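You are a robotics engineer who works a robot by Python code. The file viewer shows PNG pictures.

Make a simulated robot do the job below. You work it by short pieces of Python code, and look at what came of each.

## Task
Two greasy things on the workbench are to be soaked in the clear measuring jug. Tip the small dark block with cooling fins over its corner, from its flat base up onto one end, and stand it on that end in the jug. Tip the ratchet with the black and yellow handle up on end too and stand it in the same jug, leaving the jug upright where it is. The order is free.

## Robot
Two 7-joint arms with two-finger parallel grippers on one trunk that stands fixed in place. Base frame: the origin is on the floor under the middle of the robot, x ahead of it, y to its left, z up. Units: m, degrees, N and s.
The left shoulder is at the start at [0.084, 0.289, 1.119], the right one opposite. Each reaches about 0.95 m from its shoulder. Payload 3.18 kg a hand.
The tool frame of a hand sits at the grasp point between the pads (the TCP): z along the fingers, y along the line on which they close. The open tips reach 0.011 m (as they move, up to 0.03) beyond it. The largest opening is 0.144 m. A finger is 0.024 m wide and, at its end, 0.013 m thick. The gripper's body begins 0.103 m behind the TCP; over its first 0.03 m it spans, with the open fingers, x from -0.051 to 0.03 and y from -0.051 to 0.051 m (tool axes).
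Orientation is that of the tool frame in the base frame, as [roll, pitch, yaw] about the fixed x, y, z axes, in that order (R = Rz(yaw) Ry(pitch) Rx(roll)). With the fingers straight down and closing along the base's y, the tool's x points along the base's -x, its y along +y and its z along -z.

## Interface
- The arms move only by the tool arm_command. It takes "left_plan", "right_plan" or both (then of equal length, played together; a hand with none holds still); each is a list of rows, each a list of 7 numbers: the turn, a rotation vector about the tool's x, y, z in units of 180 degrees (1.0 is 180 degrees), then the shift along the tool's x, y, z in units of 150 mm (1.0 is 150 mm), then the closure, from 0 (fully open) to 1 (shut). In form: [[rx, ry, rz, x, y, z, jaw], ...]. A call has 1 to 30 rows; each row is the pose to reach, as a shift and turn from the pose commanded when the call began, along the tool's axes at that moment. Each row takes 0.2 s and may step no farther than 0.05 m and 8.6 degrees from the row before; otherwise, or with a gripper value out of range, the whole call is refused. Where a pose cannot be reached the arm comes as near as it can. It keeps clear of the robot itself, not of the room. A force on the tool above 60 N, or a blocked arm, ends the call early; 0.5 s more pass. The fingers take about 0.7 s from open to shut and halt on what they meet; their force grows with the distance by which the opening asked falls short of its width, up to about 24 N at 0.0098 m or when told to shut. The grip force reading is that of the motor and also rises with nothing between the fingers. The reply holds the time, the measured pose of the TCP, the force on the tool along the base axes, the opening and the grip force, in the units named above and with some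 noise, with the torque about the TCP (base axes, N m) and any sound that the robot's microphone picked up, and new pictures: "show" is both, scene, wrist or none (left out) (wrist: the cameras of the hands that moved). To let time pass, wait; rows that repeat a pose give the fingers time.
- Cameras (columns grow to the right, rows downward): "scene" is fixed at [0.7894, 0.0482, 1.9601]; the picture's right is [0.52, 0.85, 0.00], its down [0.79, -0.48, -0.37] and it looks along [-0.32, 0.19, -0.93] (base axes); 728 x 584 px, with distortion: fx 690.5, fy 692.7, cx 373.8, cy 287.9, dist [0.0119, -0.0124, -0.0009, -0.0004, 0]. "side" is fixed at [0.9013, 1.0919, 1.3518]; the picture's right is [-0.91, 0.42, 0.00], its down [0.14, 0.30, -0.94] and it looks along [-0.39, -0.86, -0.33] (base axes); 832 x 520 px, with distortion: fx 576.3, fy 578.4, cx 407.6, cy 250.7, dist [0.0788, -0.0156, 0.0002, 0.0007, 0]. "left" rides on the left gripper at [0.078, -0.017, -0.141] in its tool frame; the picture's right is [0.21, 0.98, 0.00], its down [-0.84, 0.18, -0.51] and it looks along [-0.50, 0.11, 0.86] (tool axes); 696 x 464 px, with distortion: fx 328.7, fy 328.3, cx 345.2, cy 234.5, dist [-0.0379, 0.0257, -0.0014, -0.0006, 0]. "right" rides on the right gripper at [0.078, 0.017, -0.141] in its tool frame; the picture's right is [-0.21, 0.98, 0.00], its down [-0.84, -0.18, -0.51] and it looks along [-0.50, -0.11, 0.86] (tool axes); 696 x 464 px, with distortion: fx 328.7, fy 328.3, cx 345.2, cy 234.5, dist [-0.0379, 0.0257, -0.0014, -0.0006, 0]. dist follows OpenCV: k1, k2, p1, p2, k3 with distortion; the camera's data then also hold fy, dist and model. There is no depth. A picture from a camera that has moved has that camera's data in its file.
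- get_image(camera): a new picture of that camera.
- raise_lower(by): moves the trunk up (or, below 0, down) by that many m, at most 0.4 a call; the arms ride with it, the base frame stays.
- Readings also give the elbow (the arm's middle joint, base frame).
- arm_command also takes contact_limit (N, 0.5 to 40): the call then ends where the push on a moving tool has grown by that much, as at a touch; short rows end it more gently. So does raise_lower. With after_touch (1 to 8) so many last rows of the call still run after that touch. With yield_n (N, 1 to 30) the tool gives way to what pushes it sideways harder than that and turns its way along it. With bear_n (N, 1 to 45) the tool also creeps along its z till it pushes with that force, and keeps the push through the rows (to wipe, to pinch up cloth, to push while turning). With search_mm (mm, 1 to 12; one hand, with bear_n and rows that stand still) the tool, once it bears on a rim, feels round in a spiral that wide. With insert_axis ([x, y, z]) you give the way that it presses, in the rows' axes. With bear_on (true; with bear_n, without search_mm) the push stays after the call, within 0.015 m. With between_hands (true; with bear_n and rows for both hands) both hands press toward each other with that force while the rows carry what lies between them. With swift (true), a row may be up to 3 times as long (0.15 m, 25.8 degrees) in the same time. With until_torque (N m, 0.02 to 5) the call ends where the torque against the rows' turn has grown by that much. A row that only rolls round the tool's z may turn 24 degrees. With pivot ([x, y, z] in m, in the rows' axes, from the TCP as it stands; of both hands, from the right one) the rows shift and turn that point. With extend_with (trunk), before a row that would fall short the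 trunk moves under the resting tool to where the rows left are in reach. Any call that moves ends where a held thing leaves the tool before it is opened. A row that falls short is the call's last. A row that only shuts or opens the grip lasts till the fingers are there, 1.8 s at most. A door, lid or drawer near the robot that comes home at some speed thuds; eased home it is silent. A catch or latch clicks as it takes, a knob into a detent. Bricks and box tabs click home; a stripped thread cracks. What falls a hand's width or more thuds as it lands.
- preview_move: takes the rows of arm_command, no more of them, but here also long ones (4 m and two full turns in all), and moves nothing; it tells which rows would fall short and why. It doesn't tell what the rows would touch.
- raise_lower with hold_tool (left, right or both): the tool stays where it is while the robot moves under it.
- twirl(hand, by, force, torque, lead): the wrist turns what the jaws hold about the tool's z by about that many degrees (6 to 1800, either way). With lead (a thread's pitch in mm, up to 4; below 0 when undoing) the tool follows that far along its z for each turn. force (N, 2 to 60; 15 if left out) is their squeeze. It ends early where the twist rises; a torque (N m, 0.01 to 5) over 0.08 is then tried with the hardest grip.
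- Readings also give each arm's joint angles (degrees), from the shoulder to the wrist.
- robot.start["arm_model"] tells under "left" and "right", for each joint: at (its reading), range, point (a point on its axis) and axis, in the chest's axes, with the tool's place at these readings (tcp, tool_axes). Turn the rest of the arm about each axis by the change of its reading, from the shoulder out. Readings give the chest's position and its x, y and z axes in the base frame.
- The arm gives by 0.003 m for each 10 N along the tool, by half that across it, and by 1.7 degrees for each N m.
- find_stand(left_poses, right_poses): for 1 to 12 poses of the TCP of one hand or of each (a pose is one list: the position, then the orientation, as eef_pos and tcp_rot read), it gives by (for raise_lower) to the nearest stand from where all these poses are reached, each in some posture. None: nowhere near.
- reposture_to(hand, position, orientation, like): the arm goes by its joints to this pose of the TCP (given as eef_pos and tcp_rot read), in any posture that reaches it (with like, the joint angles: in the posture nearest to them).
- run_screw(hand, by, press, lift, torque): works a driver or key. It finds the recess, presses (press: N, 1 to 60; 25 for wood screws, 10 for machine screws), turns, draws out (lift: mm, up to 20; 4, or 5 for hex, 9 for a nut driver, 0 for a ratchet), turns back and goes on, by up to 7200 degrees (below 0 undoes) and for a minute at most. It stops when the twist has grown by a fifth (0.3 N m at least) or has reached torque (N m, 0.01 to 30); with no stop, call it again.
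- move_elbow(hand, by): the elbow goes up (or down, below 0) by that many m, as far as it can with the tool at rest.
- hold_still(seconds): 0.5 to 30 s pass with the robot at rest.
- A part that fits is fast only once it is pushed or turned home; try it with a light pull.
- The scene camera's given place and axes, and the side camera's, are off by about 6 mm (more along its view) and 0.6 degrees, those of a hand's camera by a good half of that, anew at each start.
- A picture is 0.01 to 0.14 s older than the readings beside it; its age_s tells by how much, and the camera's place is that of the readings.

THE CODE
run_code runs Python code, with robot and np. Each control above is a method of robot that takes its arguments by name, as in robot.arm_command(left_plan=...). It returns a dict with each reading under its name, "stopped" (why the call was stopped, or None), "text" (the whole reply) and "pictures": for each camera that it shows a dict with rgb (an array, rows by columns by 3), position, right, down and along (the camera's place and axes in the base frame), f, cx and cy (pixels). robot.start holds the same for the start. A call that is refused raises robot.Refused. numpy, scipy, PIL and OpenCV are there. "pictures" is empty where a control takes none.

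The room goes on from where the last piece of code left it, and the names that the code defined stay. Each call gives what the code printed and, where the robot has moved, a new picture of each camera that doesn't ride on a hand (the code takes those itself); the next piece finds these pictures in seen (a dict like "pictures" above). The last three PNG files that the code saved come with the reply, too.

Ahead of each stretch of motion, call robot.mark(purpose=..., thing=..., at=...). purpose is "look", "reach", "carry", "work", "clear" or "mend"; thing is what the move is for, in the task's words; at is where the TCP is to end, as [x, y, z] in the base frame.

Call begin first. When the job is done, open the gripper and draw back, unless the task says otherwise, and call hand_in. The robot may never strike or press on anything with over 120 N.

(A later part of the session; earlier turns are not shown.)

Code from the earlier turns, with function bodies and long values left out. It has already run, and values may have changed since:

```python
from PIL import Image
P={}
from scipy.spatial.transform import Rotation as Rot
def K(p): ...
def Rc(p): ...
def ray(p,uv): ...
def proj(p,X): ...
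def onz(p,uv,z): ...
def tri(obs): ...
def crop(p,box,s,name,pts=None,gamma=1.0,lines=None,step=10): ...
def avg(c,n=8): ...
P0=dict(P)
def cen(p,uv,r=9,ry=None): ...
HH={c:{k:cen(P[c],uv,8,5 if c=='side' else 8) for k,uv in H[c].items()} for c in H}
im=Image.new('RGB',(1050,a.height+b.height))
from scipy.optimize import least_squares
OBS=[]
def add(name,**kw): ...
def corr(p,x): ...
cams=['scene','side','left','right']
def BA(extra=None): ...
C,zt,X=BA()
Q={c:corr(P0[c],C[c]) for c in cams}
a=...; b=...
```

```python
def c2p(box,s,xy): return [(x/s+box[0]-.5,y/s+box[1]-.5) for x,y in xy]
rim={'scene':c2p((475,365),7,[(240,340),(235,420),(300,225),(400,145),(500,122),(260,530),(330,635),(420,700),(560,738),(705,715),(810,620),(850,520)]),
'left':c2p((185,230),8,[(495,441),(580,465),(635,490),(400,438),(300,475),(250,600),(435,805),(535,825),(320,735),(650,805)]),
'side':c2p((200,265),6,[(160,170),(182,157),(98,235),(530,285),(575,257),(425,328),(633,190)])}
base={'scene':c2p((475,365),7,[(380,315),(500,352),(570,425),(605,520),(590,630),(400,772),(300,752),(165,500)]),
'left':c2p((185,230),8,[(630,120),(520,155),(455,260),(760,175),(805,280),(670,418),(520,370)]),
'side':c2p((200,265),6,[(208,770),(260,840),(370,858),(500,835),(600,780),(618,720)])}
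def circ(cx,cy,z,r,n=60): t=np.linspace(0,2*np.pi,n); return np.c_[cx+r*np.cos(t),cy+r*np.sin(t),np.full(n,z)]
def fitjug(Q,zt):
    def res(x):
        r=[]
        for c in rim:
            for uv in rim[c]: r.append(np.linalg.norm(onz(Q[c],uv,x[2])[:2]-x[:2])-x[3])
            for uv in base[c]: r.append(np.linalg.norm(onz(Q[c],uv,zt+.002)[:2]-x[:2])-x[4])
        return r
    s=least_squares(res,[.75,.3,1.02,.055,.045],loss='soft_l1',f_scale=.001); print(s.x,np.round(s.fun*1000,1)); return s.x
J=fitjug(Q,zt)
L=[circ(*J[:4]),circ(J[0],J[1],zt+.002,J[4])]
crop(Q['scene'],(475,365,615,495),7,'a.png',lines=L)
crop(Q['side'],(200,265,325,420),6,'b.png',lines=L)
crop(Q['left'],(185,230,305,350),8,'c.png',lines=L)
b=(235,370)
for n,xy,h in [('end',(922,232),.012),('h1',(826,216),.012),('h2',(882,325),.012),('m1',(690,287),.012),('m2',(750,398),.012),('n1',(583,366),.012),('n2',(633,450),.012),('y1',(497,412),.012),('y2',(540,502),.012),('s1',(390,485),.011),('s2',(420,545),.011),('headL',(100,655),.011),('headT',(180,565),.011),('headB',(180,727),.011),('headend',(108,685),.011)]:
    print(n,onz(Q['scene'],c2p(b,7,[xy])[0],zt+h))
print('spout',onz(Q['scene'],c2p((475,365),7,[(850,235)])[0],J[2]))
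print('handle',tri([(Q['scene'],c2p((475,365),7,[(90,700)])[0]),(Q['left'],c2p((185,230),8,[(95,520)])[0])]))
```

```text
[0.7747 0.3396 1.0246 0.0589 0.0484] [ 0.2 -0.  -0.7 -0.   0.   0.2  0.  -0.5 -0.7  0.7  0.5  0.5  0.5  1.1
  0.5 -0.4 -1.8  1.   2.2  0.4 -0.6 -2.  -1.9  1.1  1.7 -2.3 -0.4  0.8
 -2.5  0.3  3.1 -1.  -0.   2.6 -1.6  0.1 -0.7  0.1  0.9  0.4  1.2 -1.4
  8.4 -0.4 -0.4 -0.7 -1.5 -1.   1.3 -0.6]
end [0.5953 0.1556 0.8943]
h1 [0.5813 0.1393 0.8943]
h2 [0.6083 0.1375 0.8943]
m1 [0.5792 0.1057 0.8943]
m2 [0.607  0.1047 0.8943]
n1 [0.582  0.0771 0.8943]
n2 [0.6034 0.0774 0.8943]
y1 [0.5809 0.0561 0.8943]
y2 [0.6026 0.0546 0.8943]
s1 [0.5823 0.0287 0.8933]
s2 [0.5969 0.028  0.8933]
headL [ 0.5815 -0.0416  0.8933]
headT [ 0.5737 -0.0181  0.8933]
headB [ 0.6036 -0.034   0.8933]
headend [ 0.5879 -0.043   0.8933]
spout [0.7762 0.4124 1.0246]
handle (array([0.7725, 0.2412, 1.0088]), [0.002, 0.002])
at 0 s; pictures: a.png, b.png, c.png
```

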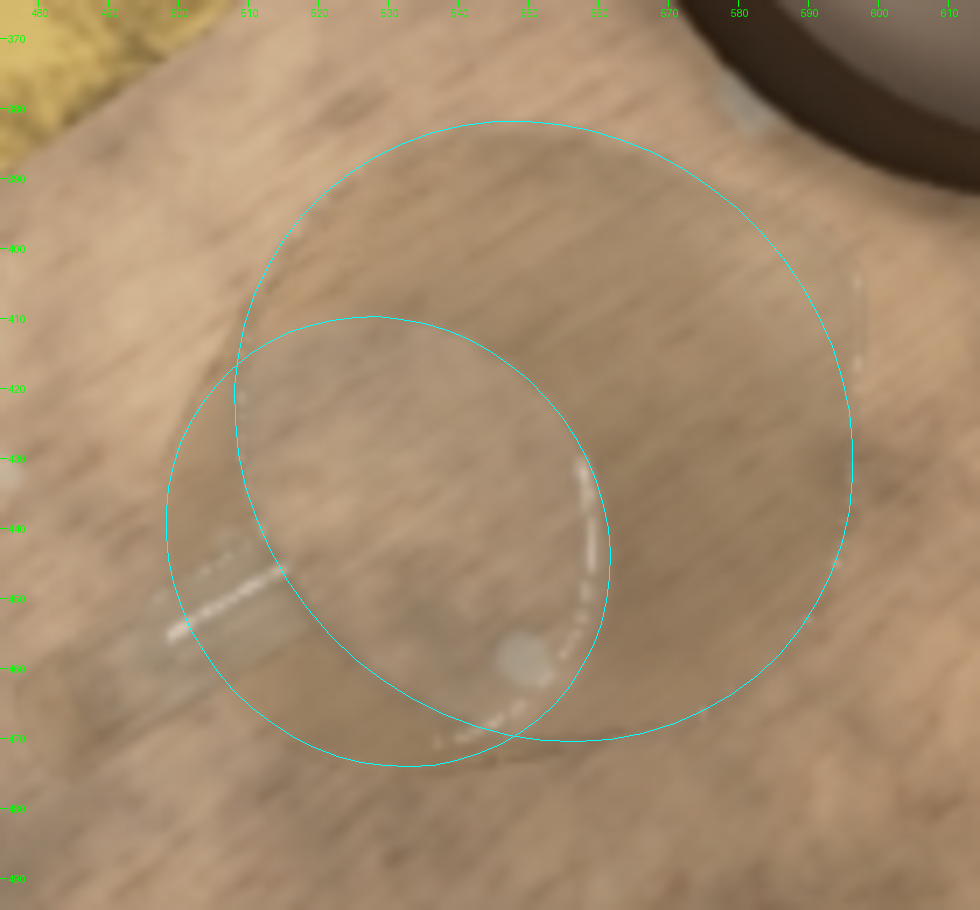

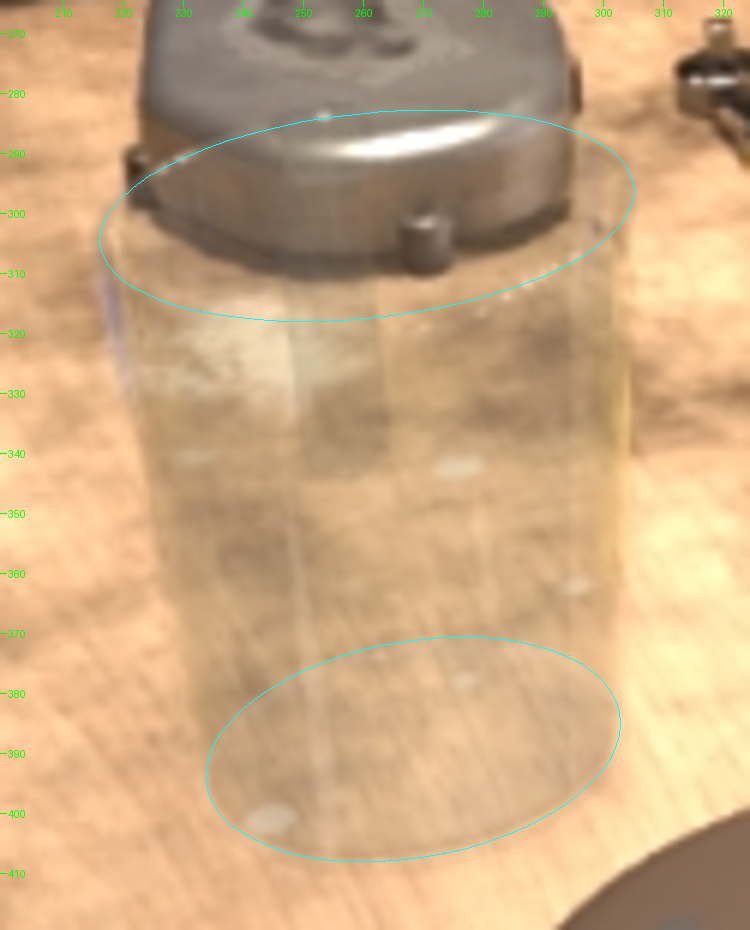

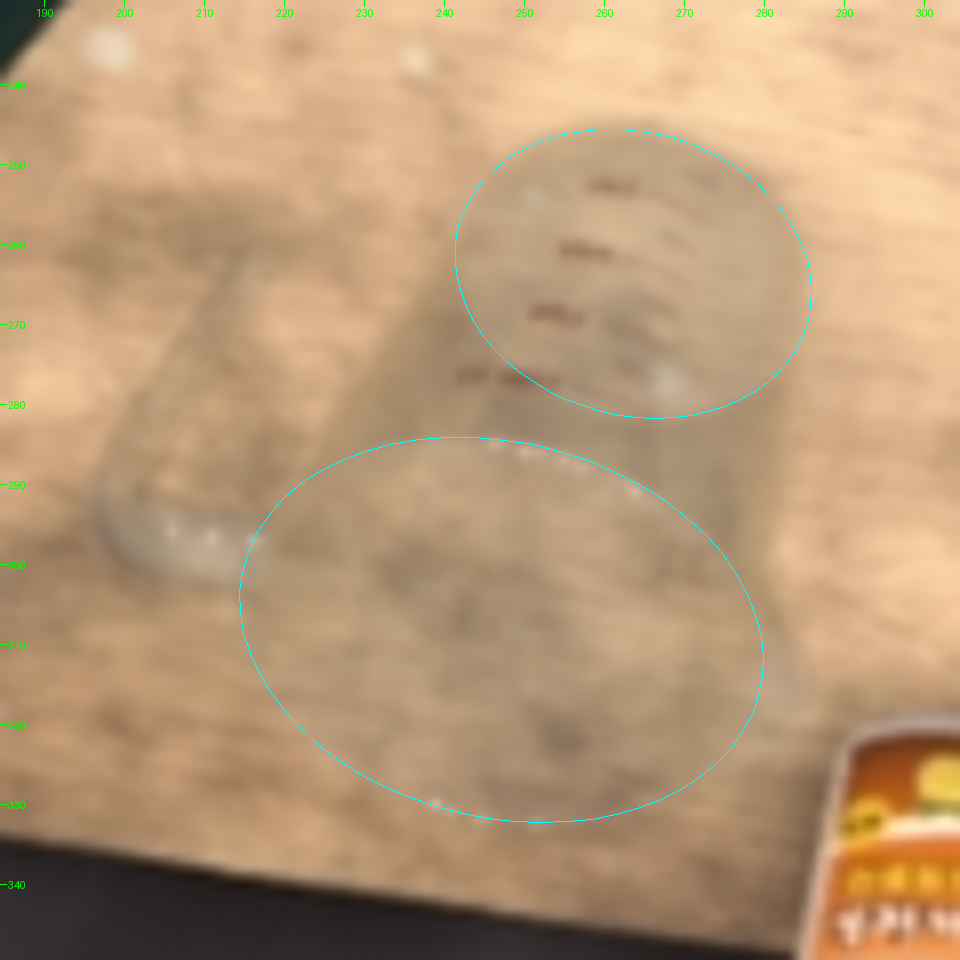

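```python
crop(Q['scene'],(0,30,220,240),5,'a.png',gamma=.7,step=20)
crop(Q['scene'],(405,0,590,110),6,'b.png',gamma=.7,step=10)
crop(Q['side'],(385,0,625,100),5,'c.png',gamma=.8,step=20)
```

```text
at 0 s; pictures: a.png, b.png, c.png
```

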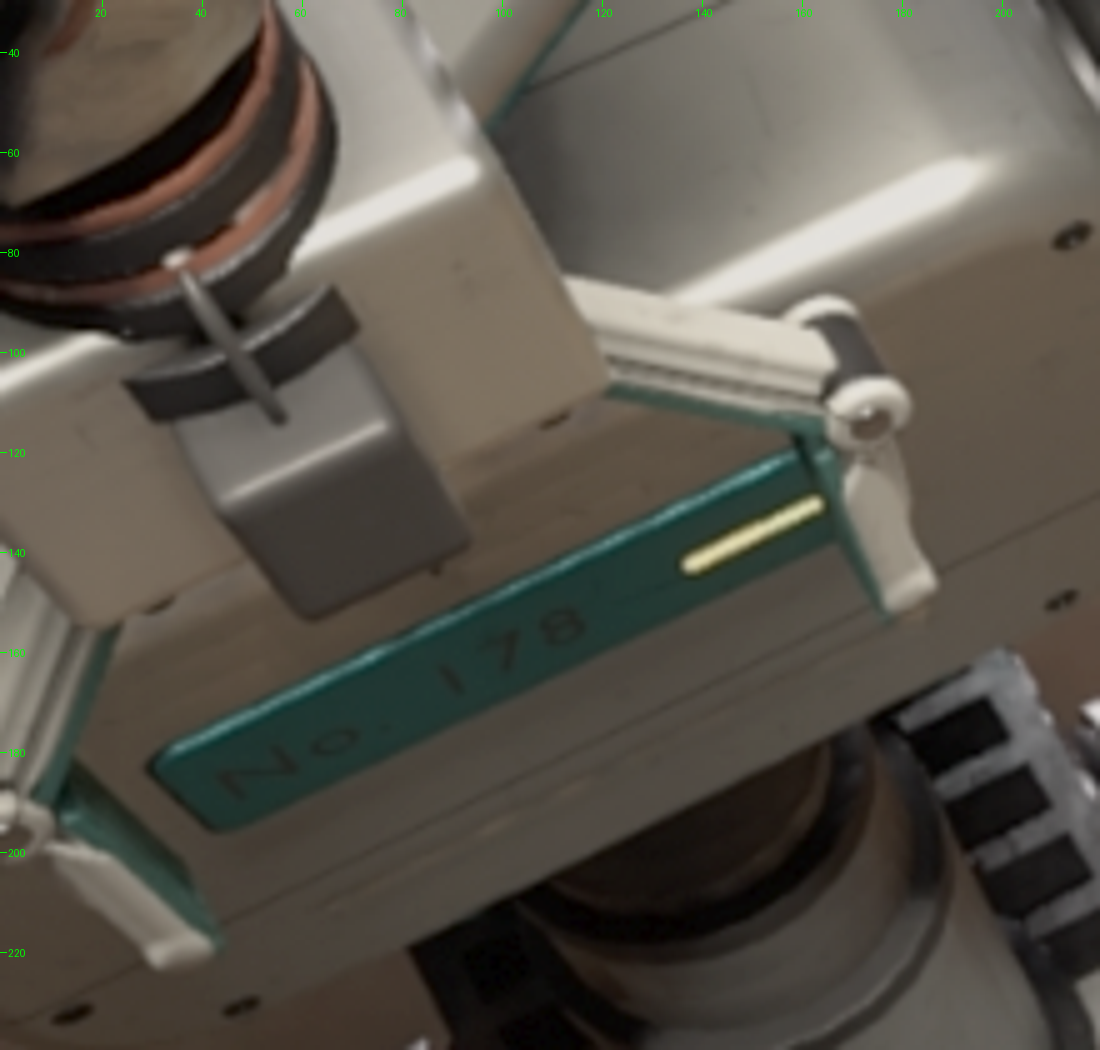

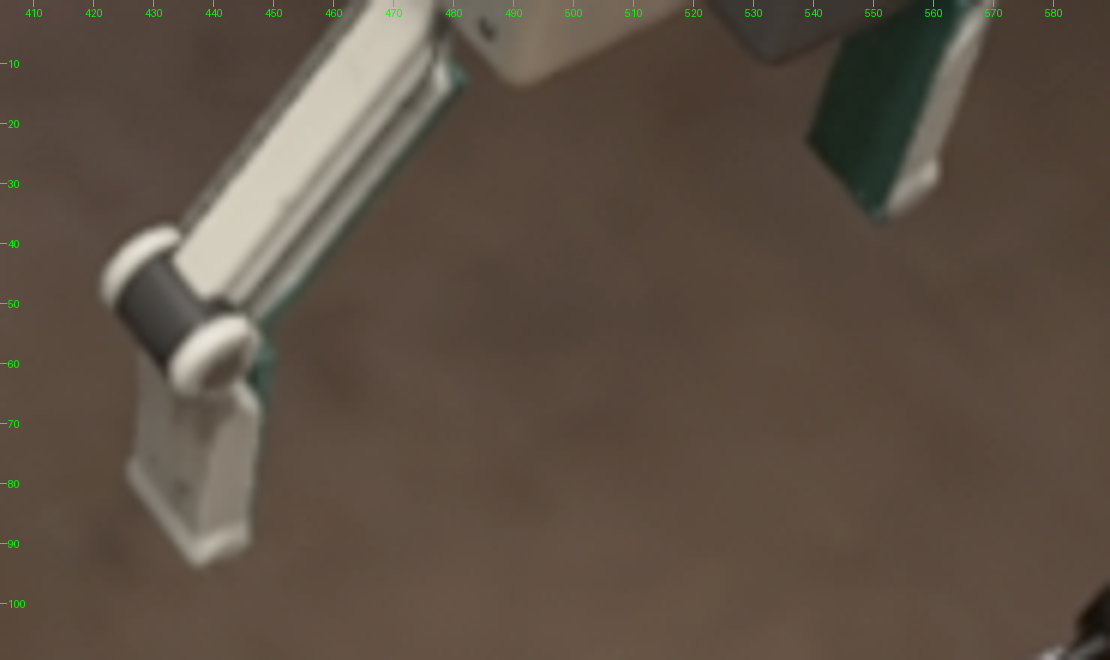

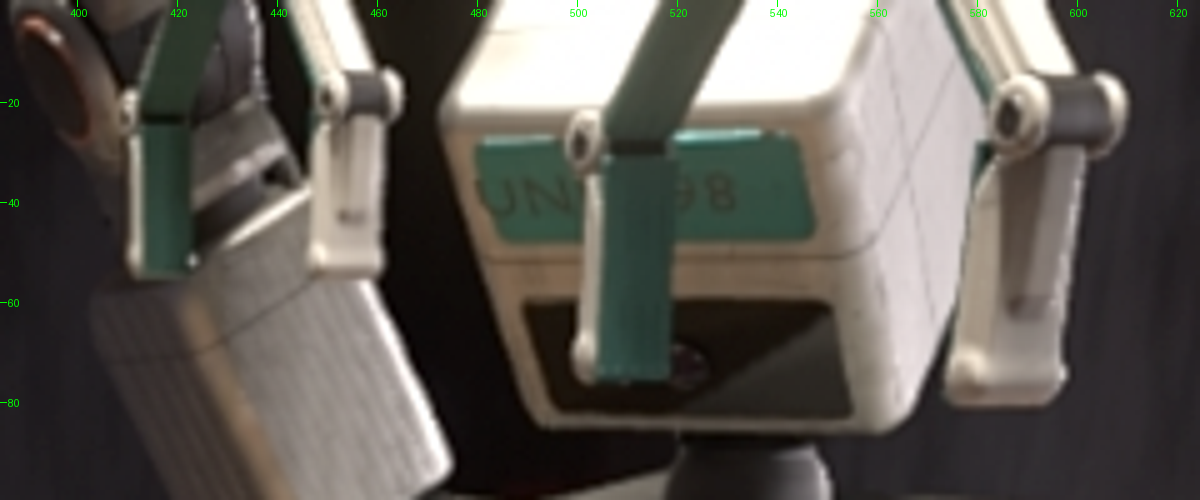

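```python
S=robot.start
def pose(r,h): return np.array(r[h+'_eef_pos']),Rot.from_euler('xyz',r[h+'_tcp_rot'],degrees=True).as_matrix()
Ls=[]
for h in ['left','right']:
    p,R=pose(S,h)
    for s in(-1,1):
        Ls.append(np.array([[-.012,s*.072,-.05],[-.012,s*.072,.011],[.012,s*.072,.011],[.012,s*.072,-.05]])@R.T+p)
a=crop(Q['scene'],(405,0,590,110),6,None,gamma=.7,lines=Ls)
b=crop(Q['side'],(385,0,625,100),5,None,gamma=.8,step=20,lines=Ls)
im=Image.new('RGB',(1200,a.height+b.height)); im.paste(a,(0,0)); im.paste(b,(0,a.height)); im.save('a.png')
crop(Q['left'],(40,140,640,464),2,'b.png',lines=Ls[:2],step=50)
a=crop(Q['scene'],(545,65,705,230),4,None,step=20); b=crop(Q['side'],(540,360,832,520),4,None,step=20); c=crop(Q['left'],(445,90,615,240),4,None,step=20)
im=Image.new('RGB',(1330,a.height+b.height)); im.paste(a,(0,0)); im.paste(c,(645,0)); im.paste(b,(0,a.height)); im.save('c.png')
p,R=pose(S,'left')
k=tri([(Q['scene'],(440.5,59.5)),(Q['side'],(500.3,28.5))]); print(k,R.T@(k[0]-p))
p,R=pose(S,'right')
k=tri([(Q['scene'],(173.5,114)),(Q['side'],(449.3,19.0))]); print(k,R.T@(k[0]-p))
```

```text
(array([0.4196, 0.3559, 1.3744]), [0.0005, 0.0005]) [-0.0104 -0.0843 -0.0521]
(array([0.3557, 0.091 , 1.3981]), [0.0004, 0.0004]) [-0.014   0.0897 -0.0526]
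at 0 s; pictures: a.png, b.png, c.png
```

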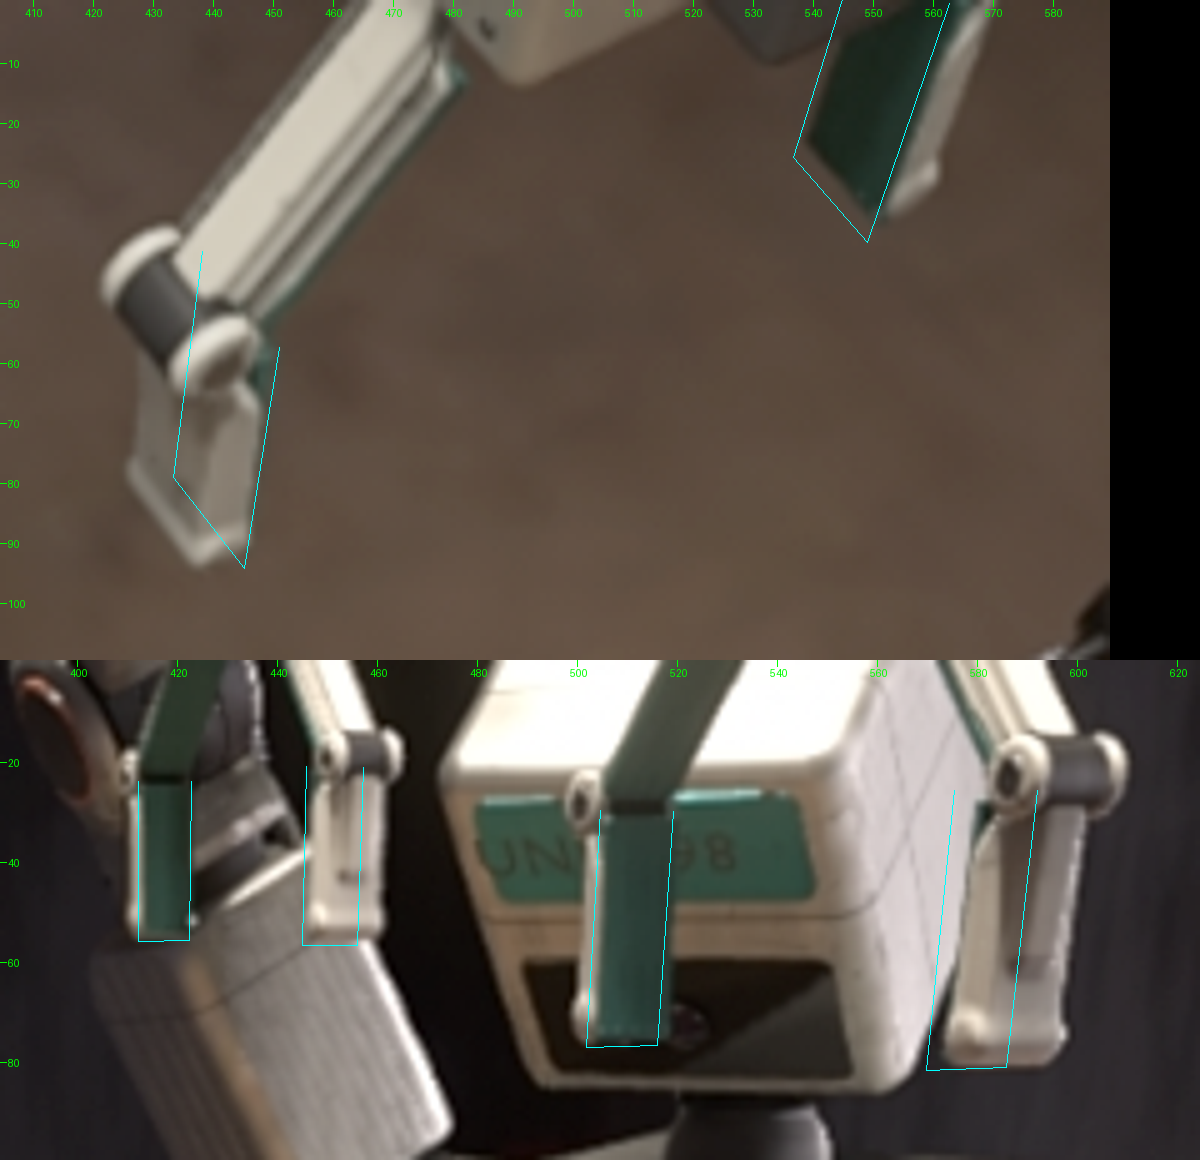

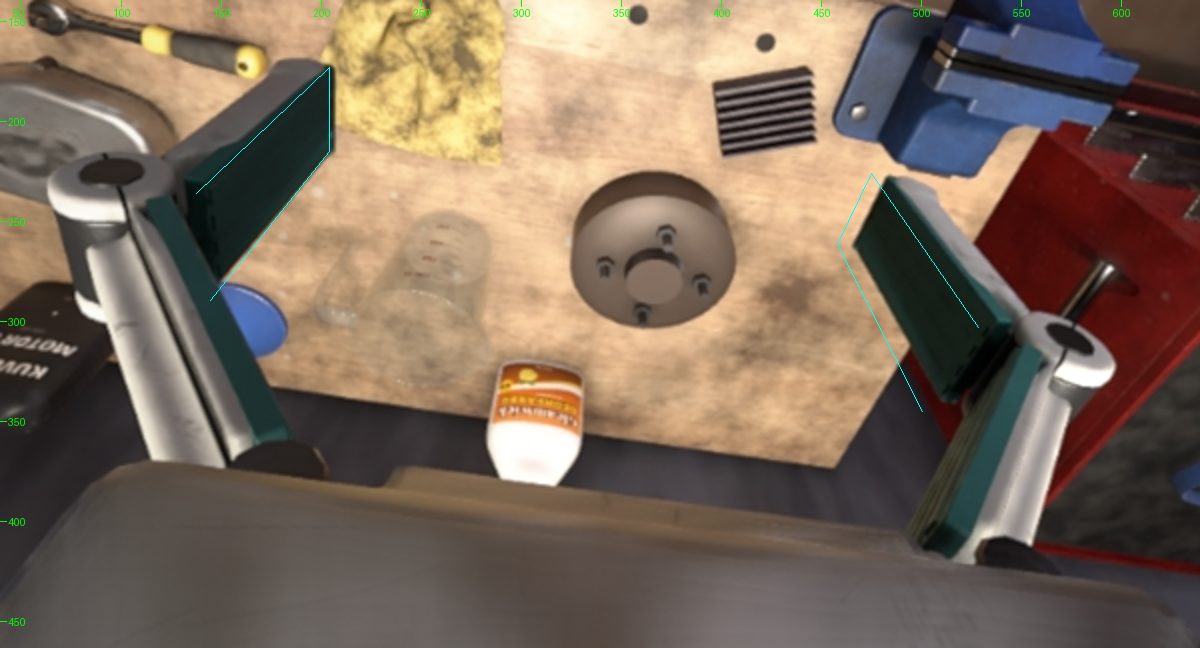

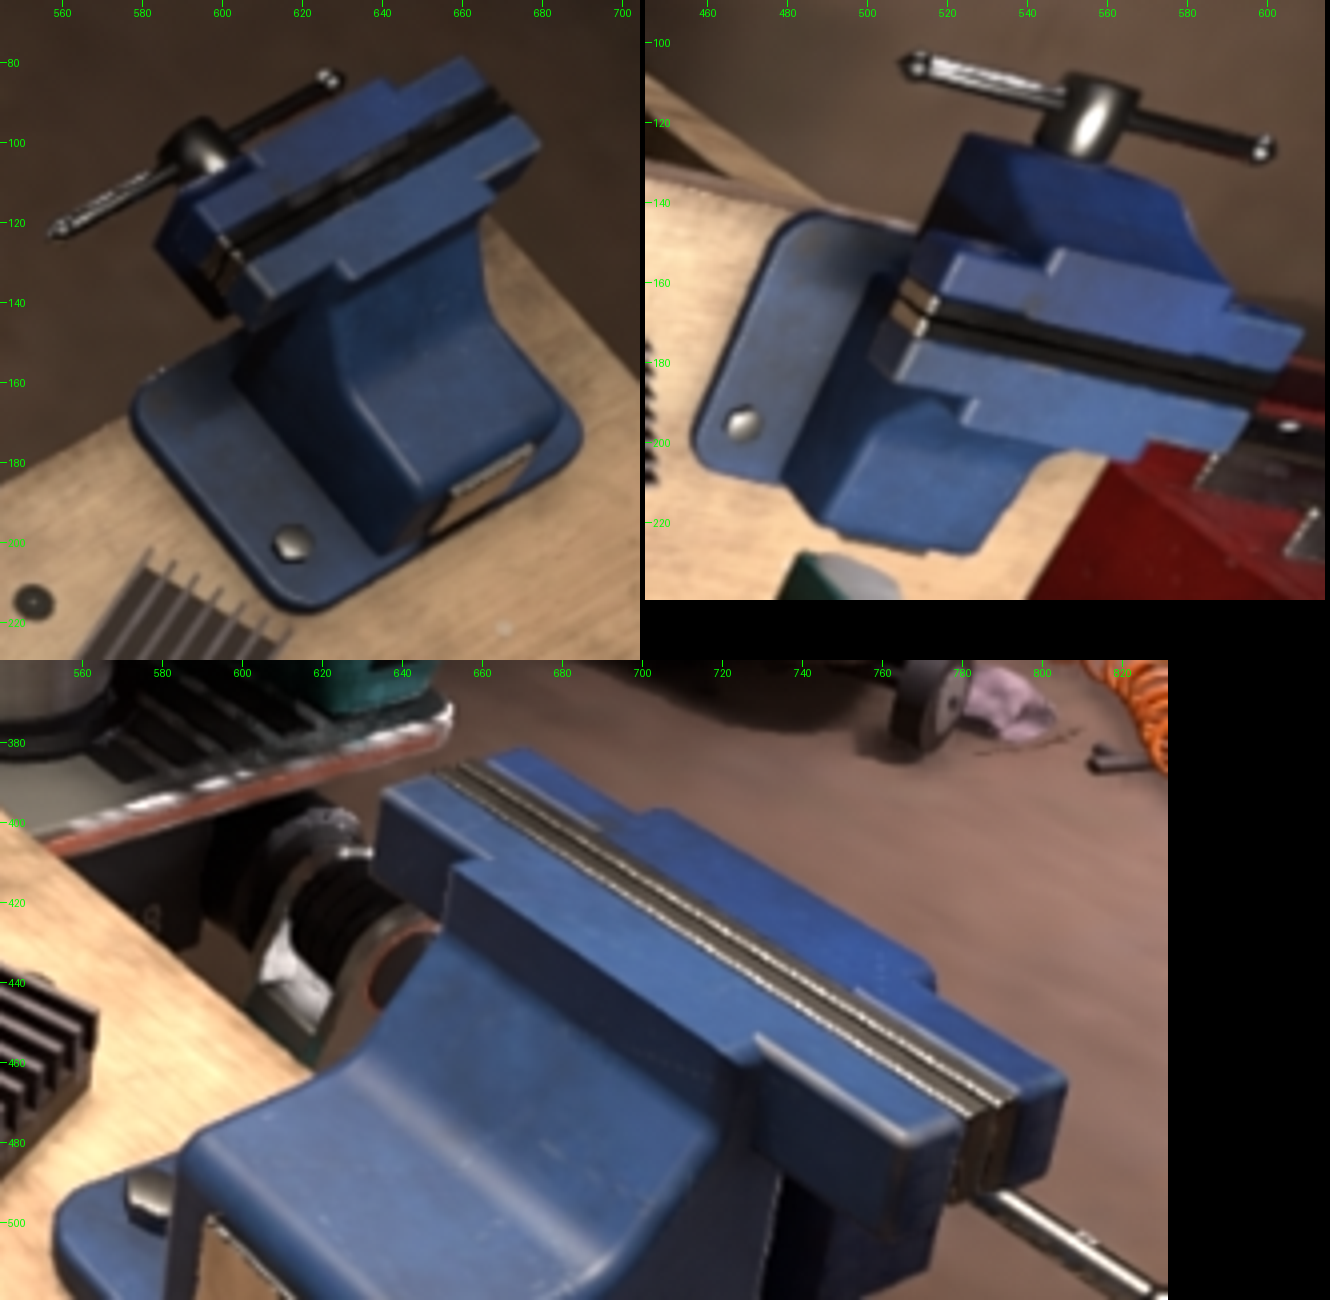

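```python
print('vise jaw far -y',tri([(Q['scene'],(612,139)),(Q['side'],(635,392)),(Q['left'],(507.5,184))]))
print('vise jaw far +y',tri([(Q['scene'],(679.5,100.5)),(Q['side'],(767,479.5)),(Q['left'],(587,203))]))
print('vise jaw near -y',tri([(Q['scene'],(593,116.5)),(Q['side'],(671,381)),(Q['left'],(524,153.5))]))
print('anvil',tri([(Q['scene'],(649,187.5)),(Q['side'],(587,479))]))
print('bolt',tri([(Q['scene'],(618,200)),(Q['left'],(469,195.5))]))
for uv in [(578,171),(611,213),(625,216)]: print('plate',onz(Q['scene'],uv,zt+.005))
print('bottle base',onz(Q['side'],(138,500),zt),onz(Q['scene'],(662,502),zt))
bb=onz(Q['scene'],(662,502),zt)
o,d=ray(Q['side'],(102,262)); t=(bb[1]-o[1])/d[1]; print('bottle top',o+t*d)
print('drum r',onz(Q['scene'],(680,338),zt+.055)-X['hub'])
print('cover',onz(Q['scene'],(325,481),zt+.03),onz(Q['scene'],(263,500),zt+.01),onz(Q['scene'],(358,503),zt+.01))
print('rag',[onz(Q['scene'],uv,zt) for uv in [(400,416),(381,340),(430,284),(508,364)]])
AM=S['arm_model']
def chest(r): return np.array(r['chest position']),np.array(r['chest axes']).T
def fk(h,q,ch=None,full=False):
    m=AM[h]; R=np.eye(3); t=np.zeros(3); pts=[]
    for i in range(7):
        a=np.array(m['axis'][i]); a=a/np.linalg.norm(a); pt=np.array(m['point'][i])
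        pts.append(R@pt+t)
        Ri=Rot.from_rotvec(a*np.radians(q[i]-m['at'][i])).as_matrix()
        t=R@(pt-Ri@pt)+t; R=R@Ri
    cp,cR=ch or CH
    p=cR@(R@np.array(m['tcp'])+t)+cp; Rt=cR@R@np.array(m['tool_axes']).T
    if full: return p,Rt,np.array(pts)@cR.T+cp
    return p,Rt
CH=chest(S)
for h in['left','right']: print(fk(h,S[h+'_joint angles'],full=True))
Ls=[]
p,R=pose(S,'right')
for s in(-1,1): Ls.append(np.array([[-.012,s*.072,-.05],[-.012,s*.072,.011],[.012,s*.072,.011],[.012,s*.072,-.05]])@R.T+p)
crop(Q['right'],(60,140,660,464),2,'b.png',lines=Ls[:2],step=50)
```

```text
vise jaw far -y (array([0.4559, 0.7018, 1.0054]), [0.0009, 0.0004, 0.0007])
vise jaw far +y (array([0.4566, 0.8412, 1.0057]), [0.0002, 0.0018, 0.002])
vise jaw near -y (array([0.4067, 0.7023, 1.0069]), [0.0017, 0.0008, 0.0011])
anvil (array([0.5421, 0.7337, 0.9494]), [0.0006, 0.0006])
bolt (array([0.5218, 0.7052, 0.9003]), [0.0005, 0.0005])
plate [0.4362 0.6897 0.8873]
plate [0.5321 0.6877 0.8873]
plate [0.5492 0.7046 0.8873]
bottle base [0.9471 0.4929 0.8823] [0.9485 0.4554 0.8823]
bottle top [0.9458 0.4554 1.1442]
drum r [ 0.0518  0.062  -0.0174]
cover [0.6657 0.0431 0.9123] [ 0.6392 -0.0484  0.8923] [0.7156 0.0688 0.8923]
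rag [array([0.6383, 0.1908, 0.8823]), array([0.5184, 0.2298, 0.8823]), array([0.4783, 0.3504, 0.8823]), array([0.6578, 0.3821, 0.8823])]
(array([0.4079, 0.4392, 1.3221]), array([[-1.    , -0.0019,  0.0004],
       [-0.0019,  1.    , -0.0013],
       [-0.0004, -0.0012, -1.    ]]), array([[0.0838, 0.2151, 1.1192],
       [0.0838, 0.2881, 1.1192],
       [0.0813, 0.3481, 1.2105],
       [0.1048, 0.4793, 1.4298],
       [0.1977, 0.4791, 1.4923],
       [0.4078, 0.4396, 1.5731],
       [0.4077, 0.4394, 1.5181]]))
(array([0.3426, 0.0006, 1.3452]), array([[-1.    , -0.0014, -0.0016],
       [-0.0013,  1.    , -0.0005],
       [ 0.0016, -0.0003, -1.    ]]), array([[ 0.084 , -0.2161,  1.1192],
       [ 0.084 , -0.2891,  1.1192],
       [ 0.1357, -0.2976,  1.215 ],
       [ 0.2576, -0.2864,  1.4407],
       [ 0.2939, -0.204 ,  1.5072],
       [ 0.343 ,  0.0006,  1.5961],
       [ 0.343 ,  0.0006,  1.5412]]))
at 0 s; pictures: b.png
```

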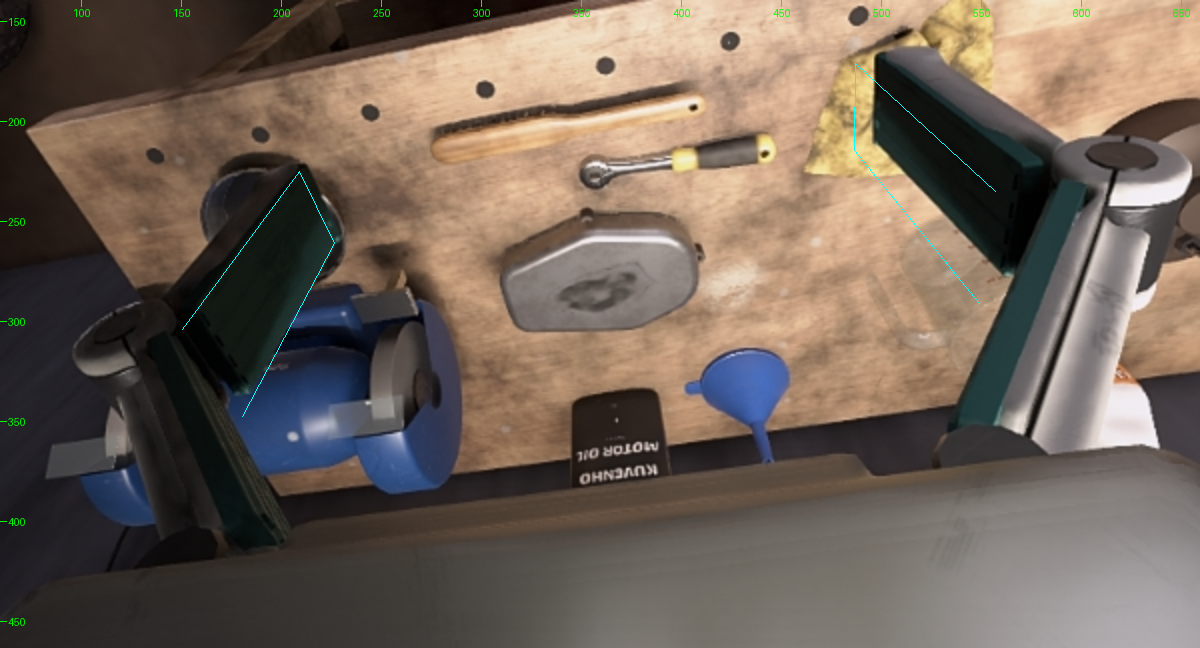

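```python
Z=np.array([0,0,1.])
def az(a): return np.array([np.cos(np.radians(a)),np.sin(np.radians(a)),0])
def rv(axis,deg): return Rot.from_rotvec(np.array(axis,float)/np.linalg.norm(axis)*np.radians(deg)).as_matrix()
def toolR(xaz,tilt):
    # tool x toward azimuth xaz; tilt>0: fingers point toward xaz (camera on top)
    a=az(xaz); t=np.radians(tilt); z=np.sin(t)*a-np.cos(t)*Z; x=np.cos(t)*a+np.sin(t)*Z
    return np.c_[x,np.cross(z,x),z]
def eul(R): return Rot.from_matrix(R).as_euler('xyz',degrees=True)
def pl(p,R): return [float(v) for v in list(p)+list(eul(R))]
for q4 in [2,10,20,30,40]:
    q=list(S['left_joint angles']); q[3]=q4; pts=fk('left',q,full=True)[2]; print(q4,np.linalg.norm(pts[5]-pts[1]))
for t in [0,-10,-15,-20]:
    r=robot.find_stand(left_poses=[pl([.775,.35,z],toolR(180,t)) for z in(.98,1.14)]); print('L',t,r['text'])
for a,t in [(41,50),(41,60),(41,70),(41,80),(60,70),(90,70)]:
    r=robot.find_stand(right_poses=[pl([.77,.315,z],toolR(a,t)) for z in(1.06,1.22)]); print('R',a,t,r['text'])
```

```text
2 0.7010568329390684
10 0.7028651060770417
20 0.7003180183619689
30 0.6924494188415159
40 0.67931948767703
L 0 by: None
L -10 by: None
L -15 by: None
L -20 by: -0.1
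R 41 50 by: None
R 41 60 by: None
R 41 70 by: None
R 41 80 by: None
R 60 70 by: None
R 90 70 by: None
at 0 s; pictures: scene, side
```

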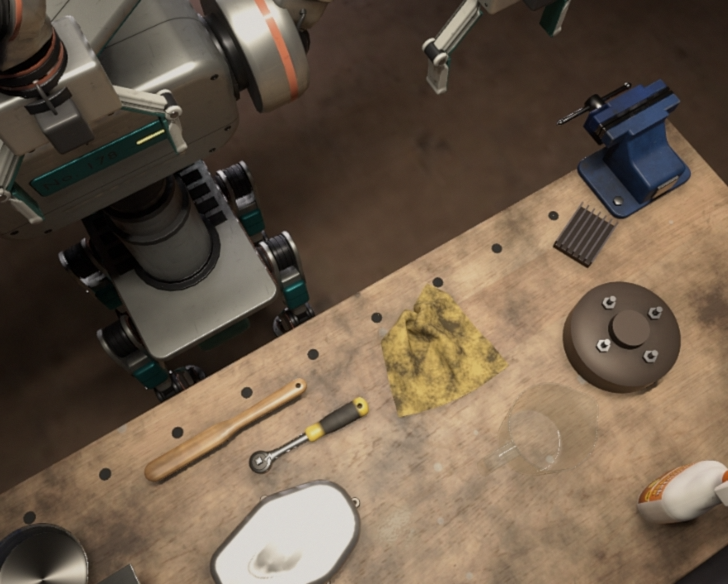

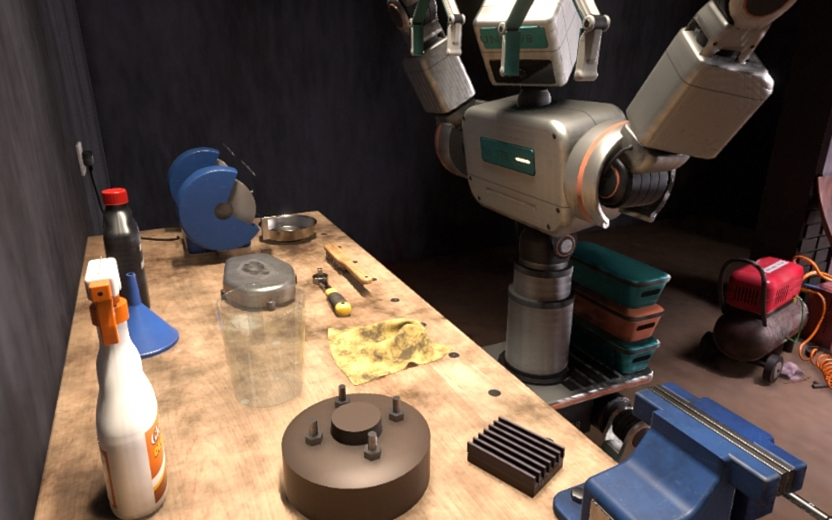

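```python
from scipy.spatial.transform import Slerp
CMD={h:list(pose(S,h))+[0.] for h in['left','right']}
def rows(poses,h='left'):
    p0,R0,_=CMD[h]; out=[]
    for p,R,j in poses:
        out.append([float(v) for v in list(Rot.from_matrix(R0.T@R).as_rotvec()/np.pi)+list(R0.T@(np.array(p)-p0)/.15)+[j]])
    return out
def prev(poses,h='left'):
    r=robot.preview_move(**{h+'_plan':rows(poses,h)}); return r
def jw(w): return float(np.clip(1-w/.144,0,1))
for t in [0,-10,-15,-20,-25]:
    r=prev([([.775,.35,z],toolR(180,t),.8) for z in(1.14,1.1,1.06,1.02,.98)]); print(t,r['text'])
print(r.keys())
for t in [0,-10,-15,-20]:
    r=robot.find_stand(left_poses=[pl([.775,.35,z],toolR(180,t)) for z in(.98,)]); print('L',t,r['text'])
```

```text
0 left hand would fall short: row 1, 2, 3, 4, 5 (row 1: joint 2, 6 at its end (1 is at the shoulder); short by 0.152 m and 0.0 degrees; another posture of the arm reaches the last pose; with extend_with the robot looks for a place from which the rows are in reach)
-10 left hand would fall short: row 1, 2, 3, 4, 5 (row 1: joint 2 at its end (1 is at the shoulder); short by 0.102 m and 3.0 degrees; another posture of the arm reaches the last pose; with extend_with the robot looks for a place from which the rows are in reach)
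-15 left hand would fall short: row 1, 2, 3, 4, 5 (row 1: joint 2 at its end (1 is at the shoulder); short by 0.07 m and 3.0 degrees; another posture of the arm reaches the last pose; with extend_with the robot looks for a place from which the rows are in reach)
-20 left hand would fall short: row 1, 2, 4, 5 (row 1: joint 2 at its end (1 is at the shoulder); short by 0.032 m and 1.0 degrees; another posture of the arm reaches the last pose; with extend_with the robot looks for a place from which the rows are in reach)
-25 left hand would fall short: row 3, 4, 5 (row 3: joint 1, 7 at its end (1 is at the shoulder); short by 0.037 m and 0.0 degrees; another posture of the arm reaches the last pose; with extend_with the robot looks for a place from which the rows are in reach)
dict_keys(['stopped', 'text', 'left hand would fall short', 'pictures'])
L 0 by: -0.2
L -10 by: -0.1
L -15 by: -0.1
L -20 by: -0.1
at 0 s; pictures: scene, side
```

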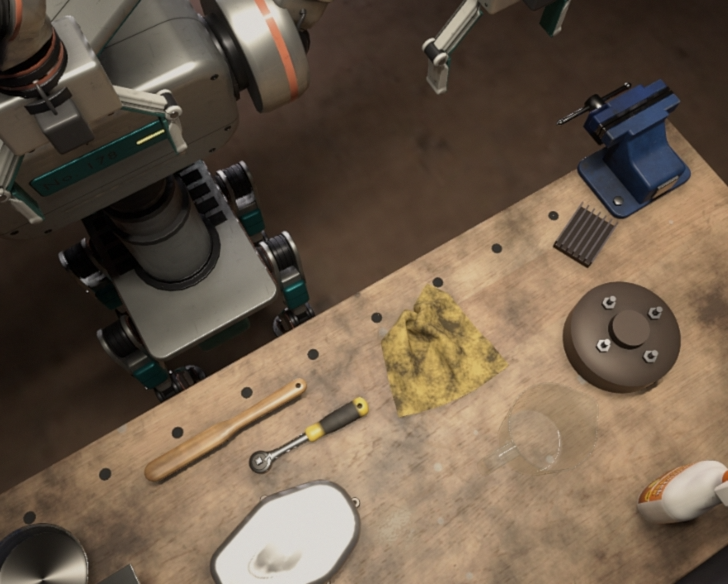

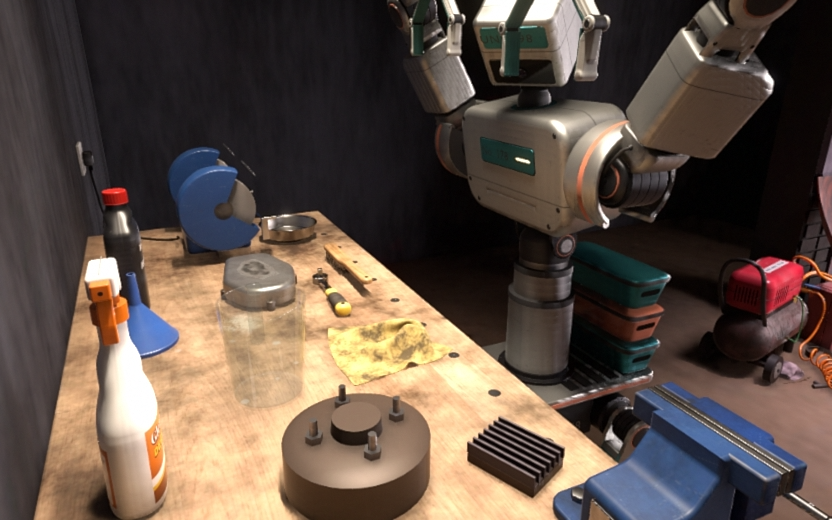

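```python
RNG=np.array(AM['left']['range'])
_m=AM['left']; _ax=[np.array(a)/np.linalg.norm(a) for a in _m['axis']]; _pt=[np.array(a) for a in _m['point']]
def _R(a,t):
    Kx=np.array([[0,-a[2],a[1]],[a[2],0,-a[0]],[-a[1],a[0],0]]); return np.eye(3)+np.sin(t)*Kx+(1-np.cos(t))*Kx@Kx
_TA=Rot.from_matrix(np.array(_m['tool_axes']).T).as_matrix()
def fkj(q):
    R=CH[1].copy(); t=CH[0].copy(); pts=[];ax=[]
    for i in range(7):
        pts.append(R@_pt[i]+t); ax.append(R@_ax[i]); Ri=_R(_ax[i],np.radians(q[i]-_m['at'][i])); t=R@(_pt[i]-Ri@_pt[i])+t; R=R@Ri
    p=R@np.array(_m['tcp'])+t; ax=np.array(ax); pts=np.array(pts)
    return p,R@_TA,np.r_[np.cross(ax,p-pts).T,ax.T*.3],pts
def lg(R):
    c=np.clip((np.trace(R)-1)/2,-1,1); a=np.arccos(c); v=np.array([R[2,1]-R[1,2],R[0,2]-R[2,0],R[1,0]-R[0,1]])
    return v/2 if a<1e-3 else v/np.linalg.norm(v)*a
def ik(p,R,q,n=60,k=0.05):
    q=np.array(q,float); mid=RNG.mean(1); half=(RNG[:,1]-RNG[:,0])/2
    for it in range(n):
        pp,RR,Jc,pts=fkj(q); e=np.r_[p-pp,lg(R@RR.T)*.3]
        Ji=Jc.T@np.linalg.inv(Jc@Jc.T+1e-4*np.eye(6)); dq=Ji@e
        if it<n-4: dq+=(np.eye(7)-Ji@Jc)@(-k*((q-mid)/half)**3)
        dq*=min(1,.3/(np.abs(dq).max()+1e-9)); q=np.clip(q+np.degrees(dq),RNG[:,0],RNG[:,1])
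    return q,np.linalg.norm(e),pts
def interp(keys,dp=.03,da=8):
    out=[]
    for (p0,R0,j0),(p1,R1,j1) in zip(keys[:-1],keys[1:]):
        w=Rot.from_matrix(R1@R0.T).as_rotvec(); n=int(np.ceil(max(np.linalg.norm(np.array(p1)-p0)/dp,np.degrees(np.linalg.norm(w))/da,1)))
        for i in range(1,n+1): s=i/n; out.append((np.array(p0)*(1-s)+np.array(p1)*s,Rot.from_rotvec(w*s).as_matrix()@R0,j0*(1-s)+j1*s))
    return out
A=np.array
KEYS=[('pre',A([.57,.555,1.0]),toolR(112.7,50)),('grasp',A([.555,.589,.912]),toolR(112.7,50)),('slid',A([.55,.555,.912]),toolR(95,50)),('mid',A([.55,.6,.96]),toolR(95,5)),('tipped',A([.55,.66,.96]),toolR(95,-40)),
('up',A([.55,.66,1.03]),toolR(120,-20)),('regr',A([.54,.645,.98]),toolR(185,-20)),('lift',A([.56,.62,1.12]),toolR(185,-20)),('over',A([.75,.35,1.14]),toolR(180,-20)),('in',A([.75,.35,.98]),toolR(180,-20)),('out',A([.74,.35,1.09]),toolR(180,-20))]
RK={'camtop':[('rgr',A([.595,.145,.915]),toolR(270,40)),('rup',A([.6,.1,1.07]),toolR(270,-50)),('rover',A([.75,.315,1.23]),toolR(180,-50)),('rin',A([.75,.315,1.07]),toolR(180,-50))],
'camunder':[('rgr',A([.595,.145,.915]),toolR(90,-35)),('rup',A([.6,.1,1.07]),toolR(90,55)),('rover',A([.75,.315,1.23]),toolR(20,55)),('rin',A([.75,.315,1.07]),toolR(20,55))]}
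rng=np.random.default_rng(0); sols=[]
for i in range(60):
    q,e,pts=ik(KEYS[0][1],KEYS[0][2],rng.uniform(RNG[:,0],RNG[:,1]),150,.2)
    if e<.002 and all(np.abs(q-s).max()>20 for s in sols): sols.append(q); print(q.round(),pts[3])
def follow(q,keys,pr=True):
    for a,b in zip(keys[:-1],keys[1:]):
        em=0
        for p,R,j in interp([(a[1],a[2],0),(b[1],b[2],0)]):
            q,e,pts=ik(p,R,q,12,.05); em=max(em,e)
        if pr: print('  ',b[0],q.round(),round(em,3),'elbow',pts[3].round(2),'wrist',pts[5].round(2))
    return q
for s in sols:
    print(s.round()); q=follow(s,KEYS)
    for k in RK: print(k); follow(q,[KEYS[-1]]+RK[k])
```

```text
[  72.  -15.   35.   82.  -52. -127.  -84.] [0.4126 0.2136 0.9785]
[ 132.   39. -138.   82.  143. -142.   15.] [0.3456 0.5014 1.2588]
[ 74. -17.  40.  82.  38. 121.  11.] [0.4141 0.1992 0.9908]
[  72.  -15.   35.   82.  -52. -127.  -84.]
   grasp [  62.  -12.   36.   84.  -48. -120.  -83.] 0.0 elbow [0.39 0.23 0.92] wrist [0.63 0.41 1.07]
   slid [  51.  -14.   26.  102.  -38. -118. -101.] 0.0 elbow [0.34 0.21 0.87] wrist [0.57 0.36 1.07]
   mid [  91.   -5.   65.   85.  -27. -140. -108.] 0.0 elbow [0.45 0.28 1.08] wrist [0.55 0.58 1.21]
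   tipped [ 113.   41.  125.   22.  -41. -157.  -70.] 0.0 elbow [0.34 0.55 1.16] wrist [0.54 0.82 1.15]
   up [ 121.   15.   94.   62.  -50. -134.  -85.] 0.0 elbow [0.4  0.41 1.25] wrist [0.51 0.73 1.27]
   regr [ 115.   -3.   91.   95.  -51. -106.  -54.] 0.0 elbow [0.44 0.3  1.22] wrist [0.45 0.64 1.22]
   lift [ 127.   -5.   85.   85.  -59. -116.  -37.] 0.0 elbow [0.41 0.29 1.29] wrist [0.47 0.61 1.36]
   over [ 122.  -23.   88.   60.  -52. -116.    2.] 0.004 elbow [0.4  0.17 1.25] wrist [0.66 0.35 1.38]
   in [  98.  -23.   72.   77.  -33. -114.   -7.] 0.08 elbow [0.43 0.17 1.12] wrist [0.65 0.41 1.22]
   out [ 106.  -23.   65.   70.  -25. -130.    7.] 0.066 elbow [0.43 0.17 1.17] wrist [0.65 0.37 1.33]
camtop
   rgr [136. -23. 147.  97. -67. -99.  67.] 0.138 elbow [0.37 0.16 1.3 ] wrist [0.59 0.34 1.11]
   rup [ 154.  -23.  147.   86. -142.  -97.  137.] 0.391 elbow [0.3  0.16 1.38] wrist [0.6  0.31 1.32]
   rover [163. -23. 145.  88. -97. -49. -36.] 0.411 elbow [0.26 0.16 1.41] wrist [0.56 0.32 1.39]
   rin [153. -23. 147. 103. -66. -39. -72.] 0.045 elbow [0.31 0.16 1.38] wrist [0.55 0.35 1.24]
camunder
   rgr [ 102.  -23.   93.  111.    1. -162.  -72.] 0.284 elbow [0.43 0.17 1.13] wrist [0.48 0.51 1.12]
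   rup [  69.  -23.   10.   72.  -36. -164.  -41.] 0.466 elbow [0.39 0.15 0.98] wrist [0.67 0.15 1.17]
   rover [  85.   -5.   -1.   90.   36. -145. -115.] 0.257 elbow [0.44 0.25 1.06] wrist [0.56 0.24 1.37]
   rin [  64.   10.  -16.  103.   45. -135. -104.] 0.0 elbow [0.39 0.35 0.94] wrist [0.56 0.24 1.21]
[ 132.   39. -138.   82.  143. -142.   15.]
   grasp [ 120.   47. -130.   84.  130. -138.   16.] 0.0 elbow [0.34 0.54 1.19] wrist [0.63 0.41 1.07]
   slid [ 120.   52. -125.  102.  120. -139.   13.] 0.0 elbow [0.32 0.56 1.19] wrist [0.57 0.36 1.07]
   mid [ 111.   72.  -91.   85.  133. -128.  -27.] 0.0 elbow [0.22 0.62 1.15] wrist [0.55 0.58 1.21]
   tipped [  95.   59.  -58.   22.  164. -164.  -38.] 0.065 elbow [0.3  0.59 1.12] wrist [0.53 0.82 1.16]
   up [  99.   73.  -62.   62.  149. -138.  -15.] 0.0 elbow [0.21 0.63 1.13] wrist [0.51 0.73 1.27]
   regr [  86.   87.  -60.   95.  119. -104.   45.] 0.0 elbow [0.13 0.65 1.12] wrist [0.45 0.64 1.22]
   lift [ 108.   74.  -60.   85.  136. -138.   66.] 0.0 elbow [0.21 0.63 1.15] wrist [0.47 0.61 1.36]
   over [ 117.   34.  -76.   60.  125. -124.   68.] 0.0 elbow [0.39 0.46 1.22] wrist [0.66 0.35 1.38]
   in [  99.   41.  -73.   76.  109. -108.   67.] 0.0 elbow [0.38 0.5  1.13] wrist [0.66 0.35 1.22]
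   out [ 110.   38.  -74.   70.  121. -120.   71.] 0.0 elbow [0.38 0.49 1.19] wrist [0.65 0.35 1.33]
camtop
   rgr [ 93.  48. -82.  97. 135. -75. 154.] 0.0 elbow [0.35 0.54 1.09] wrist [0.6  0.31 1.11]
   rup [ 139.  -23. -147.   51.  164. -142.  172.] 0.157 elbow [0.35 0.13 1.31] wrist [ 0.61 -0.08  1.26]
   rover [120.  44. -77.  88. 100. -99.  73.] 0.052 elbow [0.35 0.52 1.23] wrist [0.56 0.32 1.39]
   rin [ 99.  50. -72. 102.  82. -90.  78.] 0.0 elbow [0.34 0.55 1.13] wrist [0.56 0.32 1.23]
camunder
   rgr [ 77.  42. -58.  97. 127. -97. -10.] 0.0 elbow [0.36 0.51 1.02] wrist [0.59 0.29 1.12]
   rup [ 137.  -23. -144.   52.  164. -150.   15.] 0.155 elbow [0.36 0.13 1.3 ] wrist [ 0.6  -0.1   1.23]
   rover [ 120.   38.  -79.   90.   93. -115.  -78.] 0.049 elbow [0.37 0.49 1.23] wrist [0.56 0.24 1.37]
   rin [ 103.   43.  -80.  103.   76. -108.  -70.] 0.0 elbow [0.37 0.52 1.14] wrist [0.56 0.24 1.21]
[ 74. -17.  40.  82.  38. 121.  11.]
   grasp [ 64. -14.  39.  84.  50. 117.  17.] 0.0 elbow [0.39 0.22 0.93] wrist [0.63 0.41 1.07]
   slid [ 54. -19.  31. 102.  63. 110.   3.] 0.0 elbow [0.35 0.19 0.89] wrist [0.57 0.36 1.07]
   mid [ 97.  -7.  73.  85.  47. 128. -28.] 0.0 elbow [0.45 0.27 1.12] wrist [0.55 0.58 1.21]
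   tipped [112.  41. 123.  22.   5. 159. -27.] 0.0 elbow [0.34 0.55 1.16] wrist [0.54 0.82 1.15]
   up [124.  16.  98.  62.  30. 129.  -1.] 0.0 elbow [0.4  0.42 1.26] wrist [0.51 0.73 1.27]
   regr [110.  -3.  86.  95.  62. 113.  56.] 0.0 elbow [0.44 0.3  1.19] wrist [0.45 0.64 1.22]
   lift [125.  -5.  83.  85.  45. 119.  64.] 0.0 elbow [0.41 0.29 1.28] wrist [0.47 0.61 1.36]
   over [116. -22.  74.  60.  56. 125.  99.] 0.0 elbow [0.42 0.18 1.23] wrist [0.66 0.35 1.38]
   in [ 89. -23.  55.  76.  78. 127.  96.] 0.036 elbow [0.43 0.17 1.08] wrist [0.66 0.37 1.22]
   out [102. -23.  57.  70.  63. 137.  90.] 0.011 elbow [0.43 0.17 1.15] wrist [0.65 0.35 1.33]
camtop
   rgr [111. -23. 109. 105.  48. 146. 157.] 0.218 elbow [0.43 0.17 1.18] wrist [0.52 0.49 1.09]
   rup [162. -23. 147. 115.  49.  61. 172.] 0.4 elbow [0.27 0.16 1.41] wrist [0.48 0.37 1.25]
   rover [163. -23. 145.  88.  57.  49. 118.] 0.374 elbow [0.26 0.16 1.41] wrist [0.56 0.32 1.39]
   rin [153. -23. 147. 103.  94.  39.  88.] 0.046 elbow [0.31 0.16 1.38] wrist [0.55 0.35 1.24]
camunder
   rgr [136. -23. 146.  98.  53.  98.   9.] 0.249 elbow [0.37 0.16 1.3 ] wrist [0.59 0.35 1.12]
   rup [153. -23. 147.  87. -26.  99.  81.] 0.411 elbow [0.31 0.16 1.38] wrist [0.6  0.31 1.31]
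   rover [165. -23. 147.  92.  39.  29. -19.] 0.427 elbow [0.25 0.16 1.42] wrist [0.54 0.32 1.39]
   rin [155. -23. 147. 107. 110.  15. -76.] 0.162 elbow [0.3  0.16 1.38] wrist [0.53 0.35 1.23]
at 0 s; pictures: none, as the robot has not moved
```

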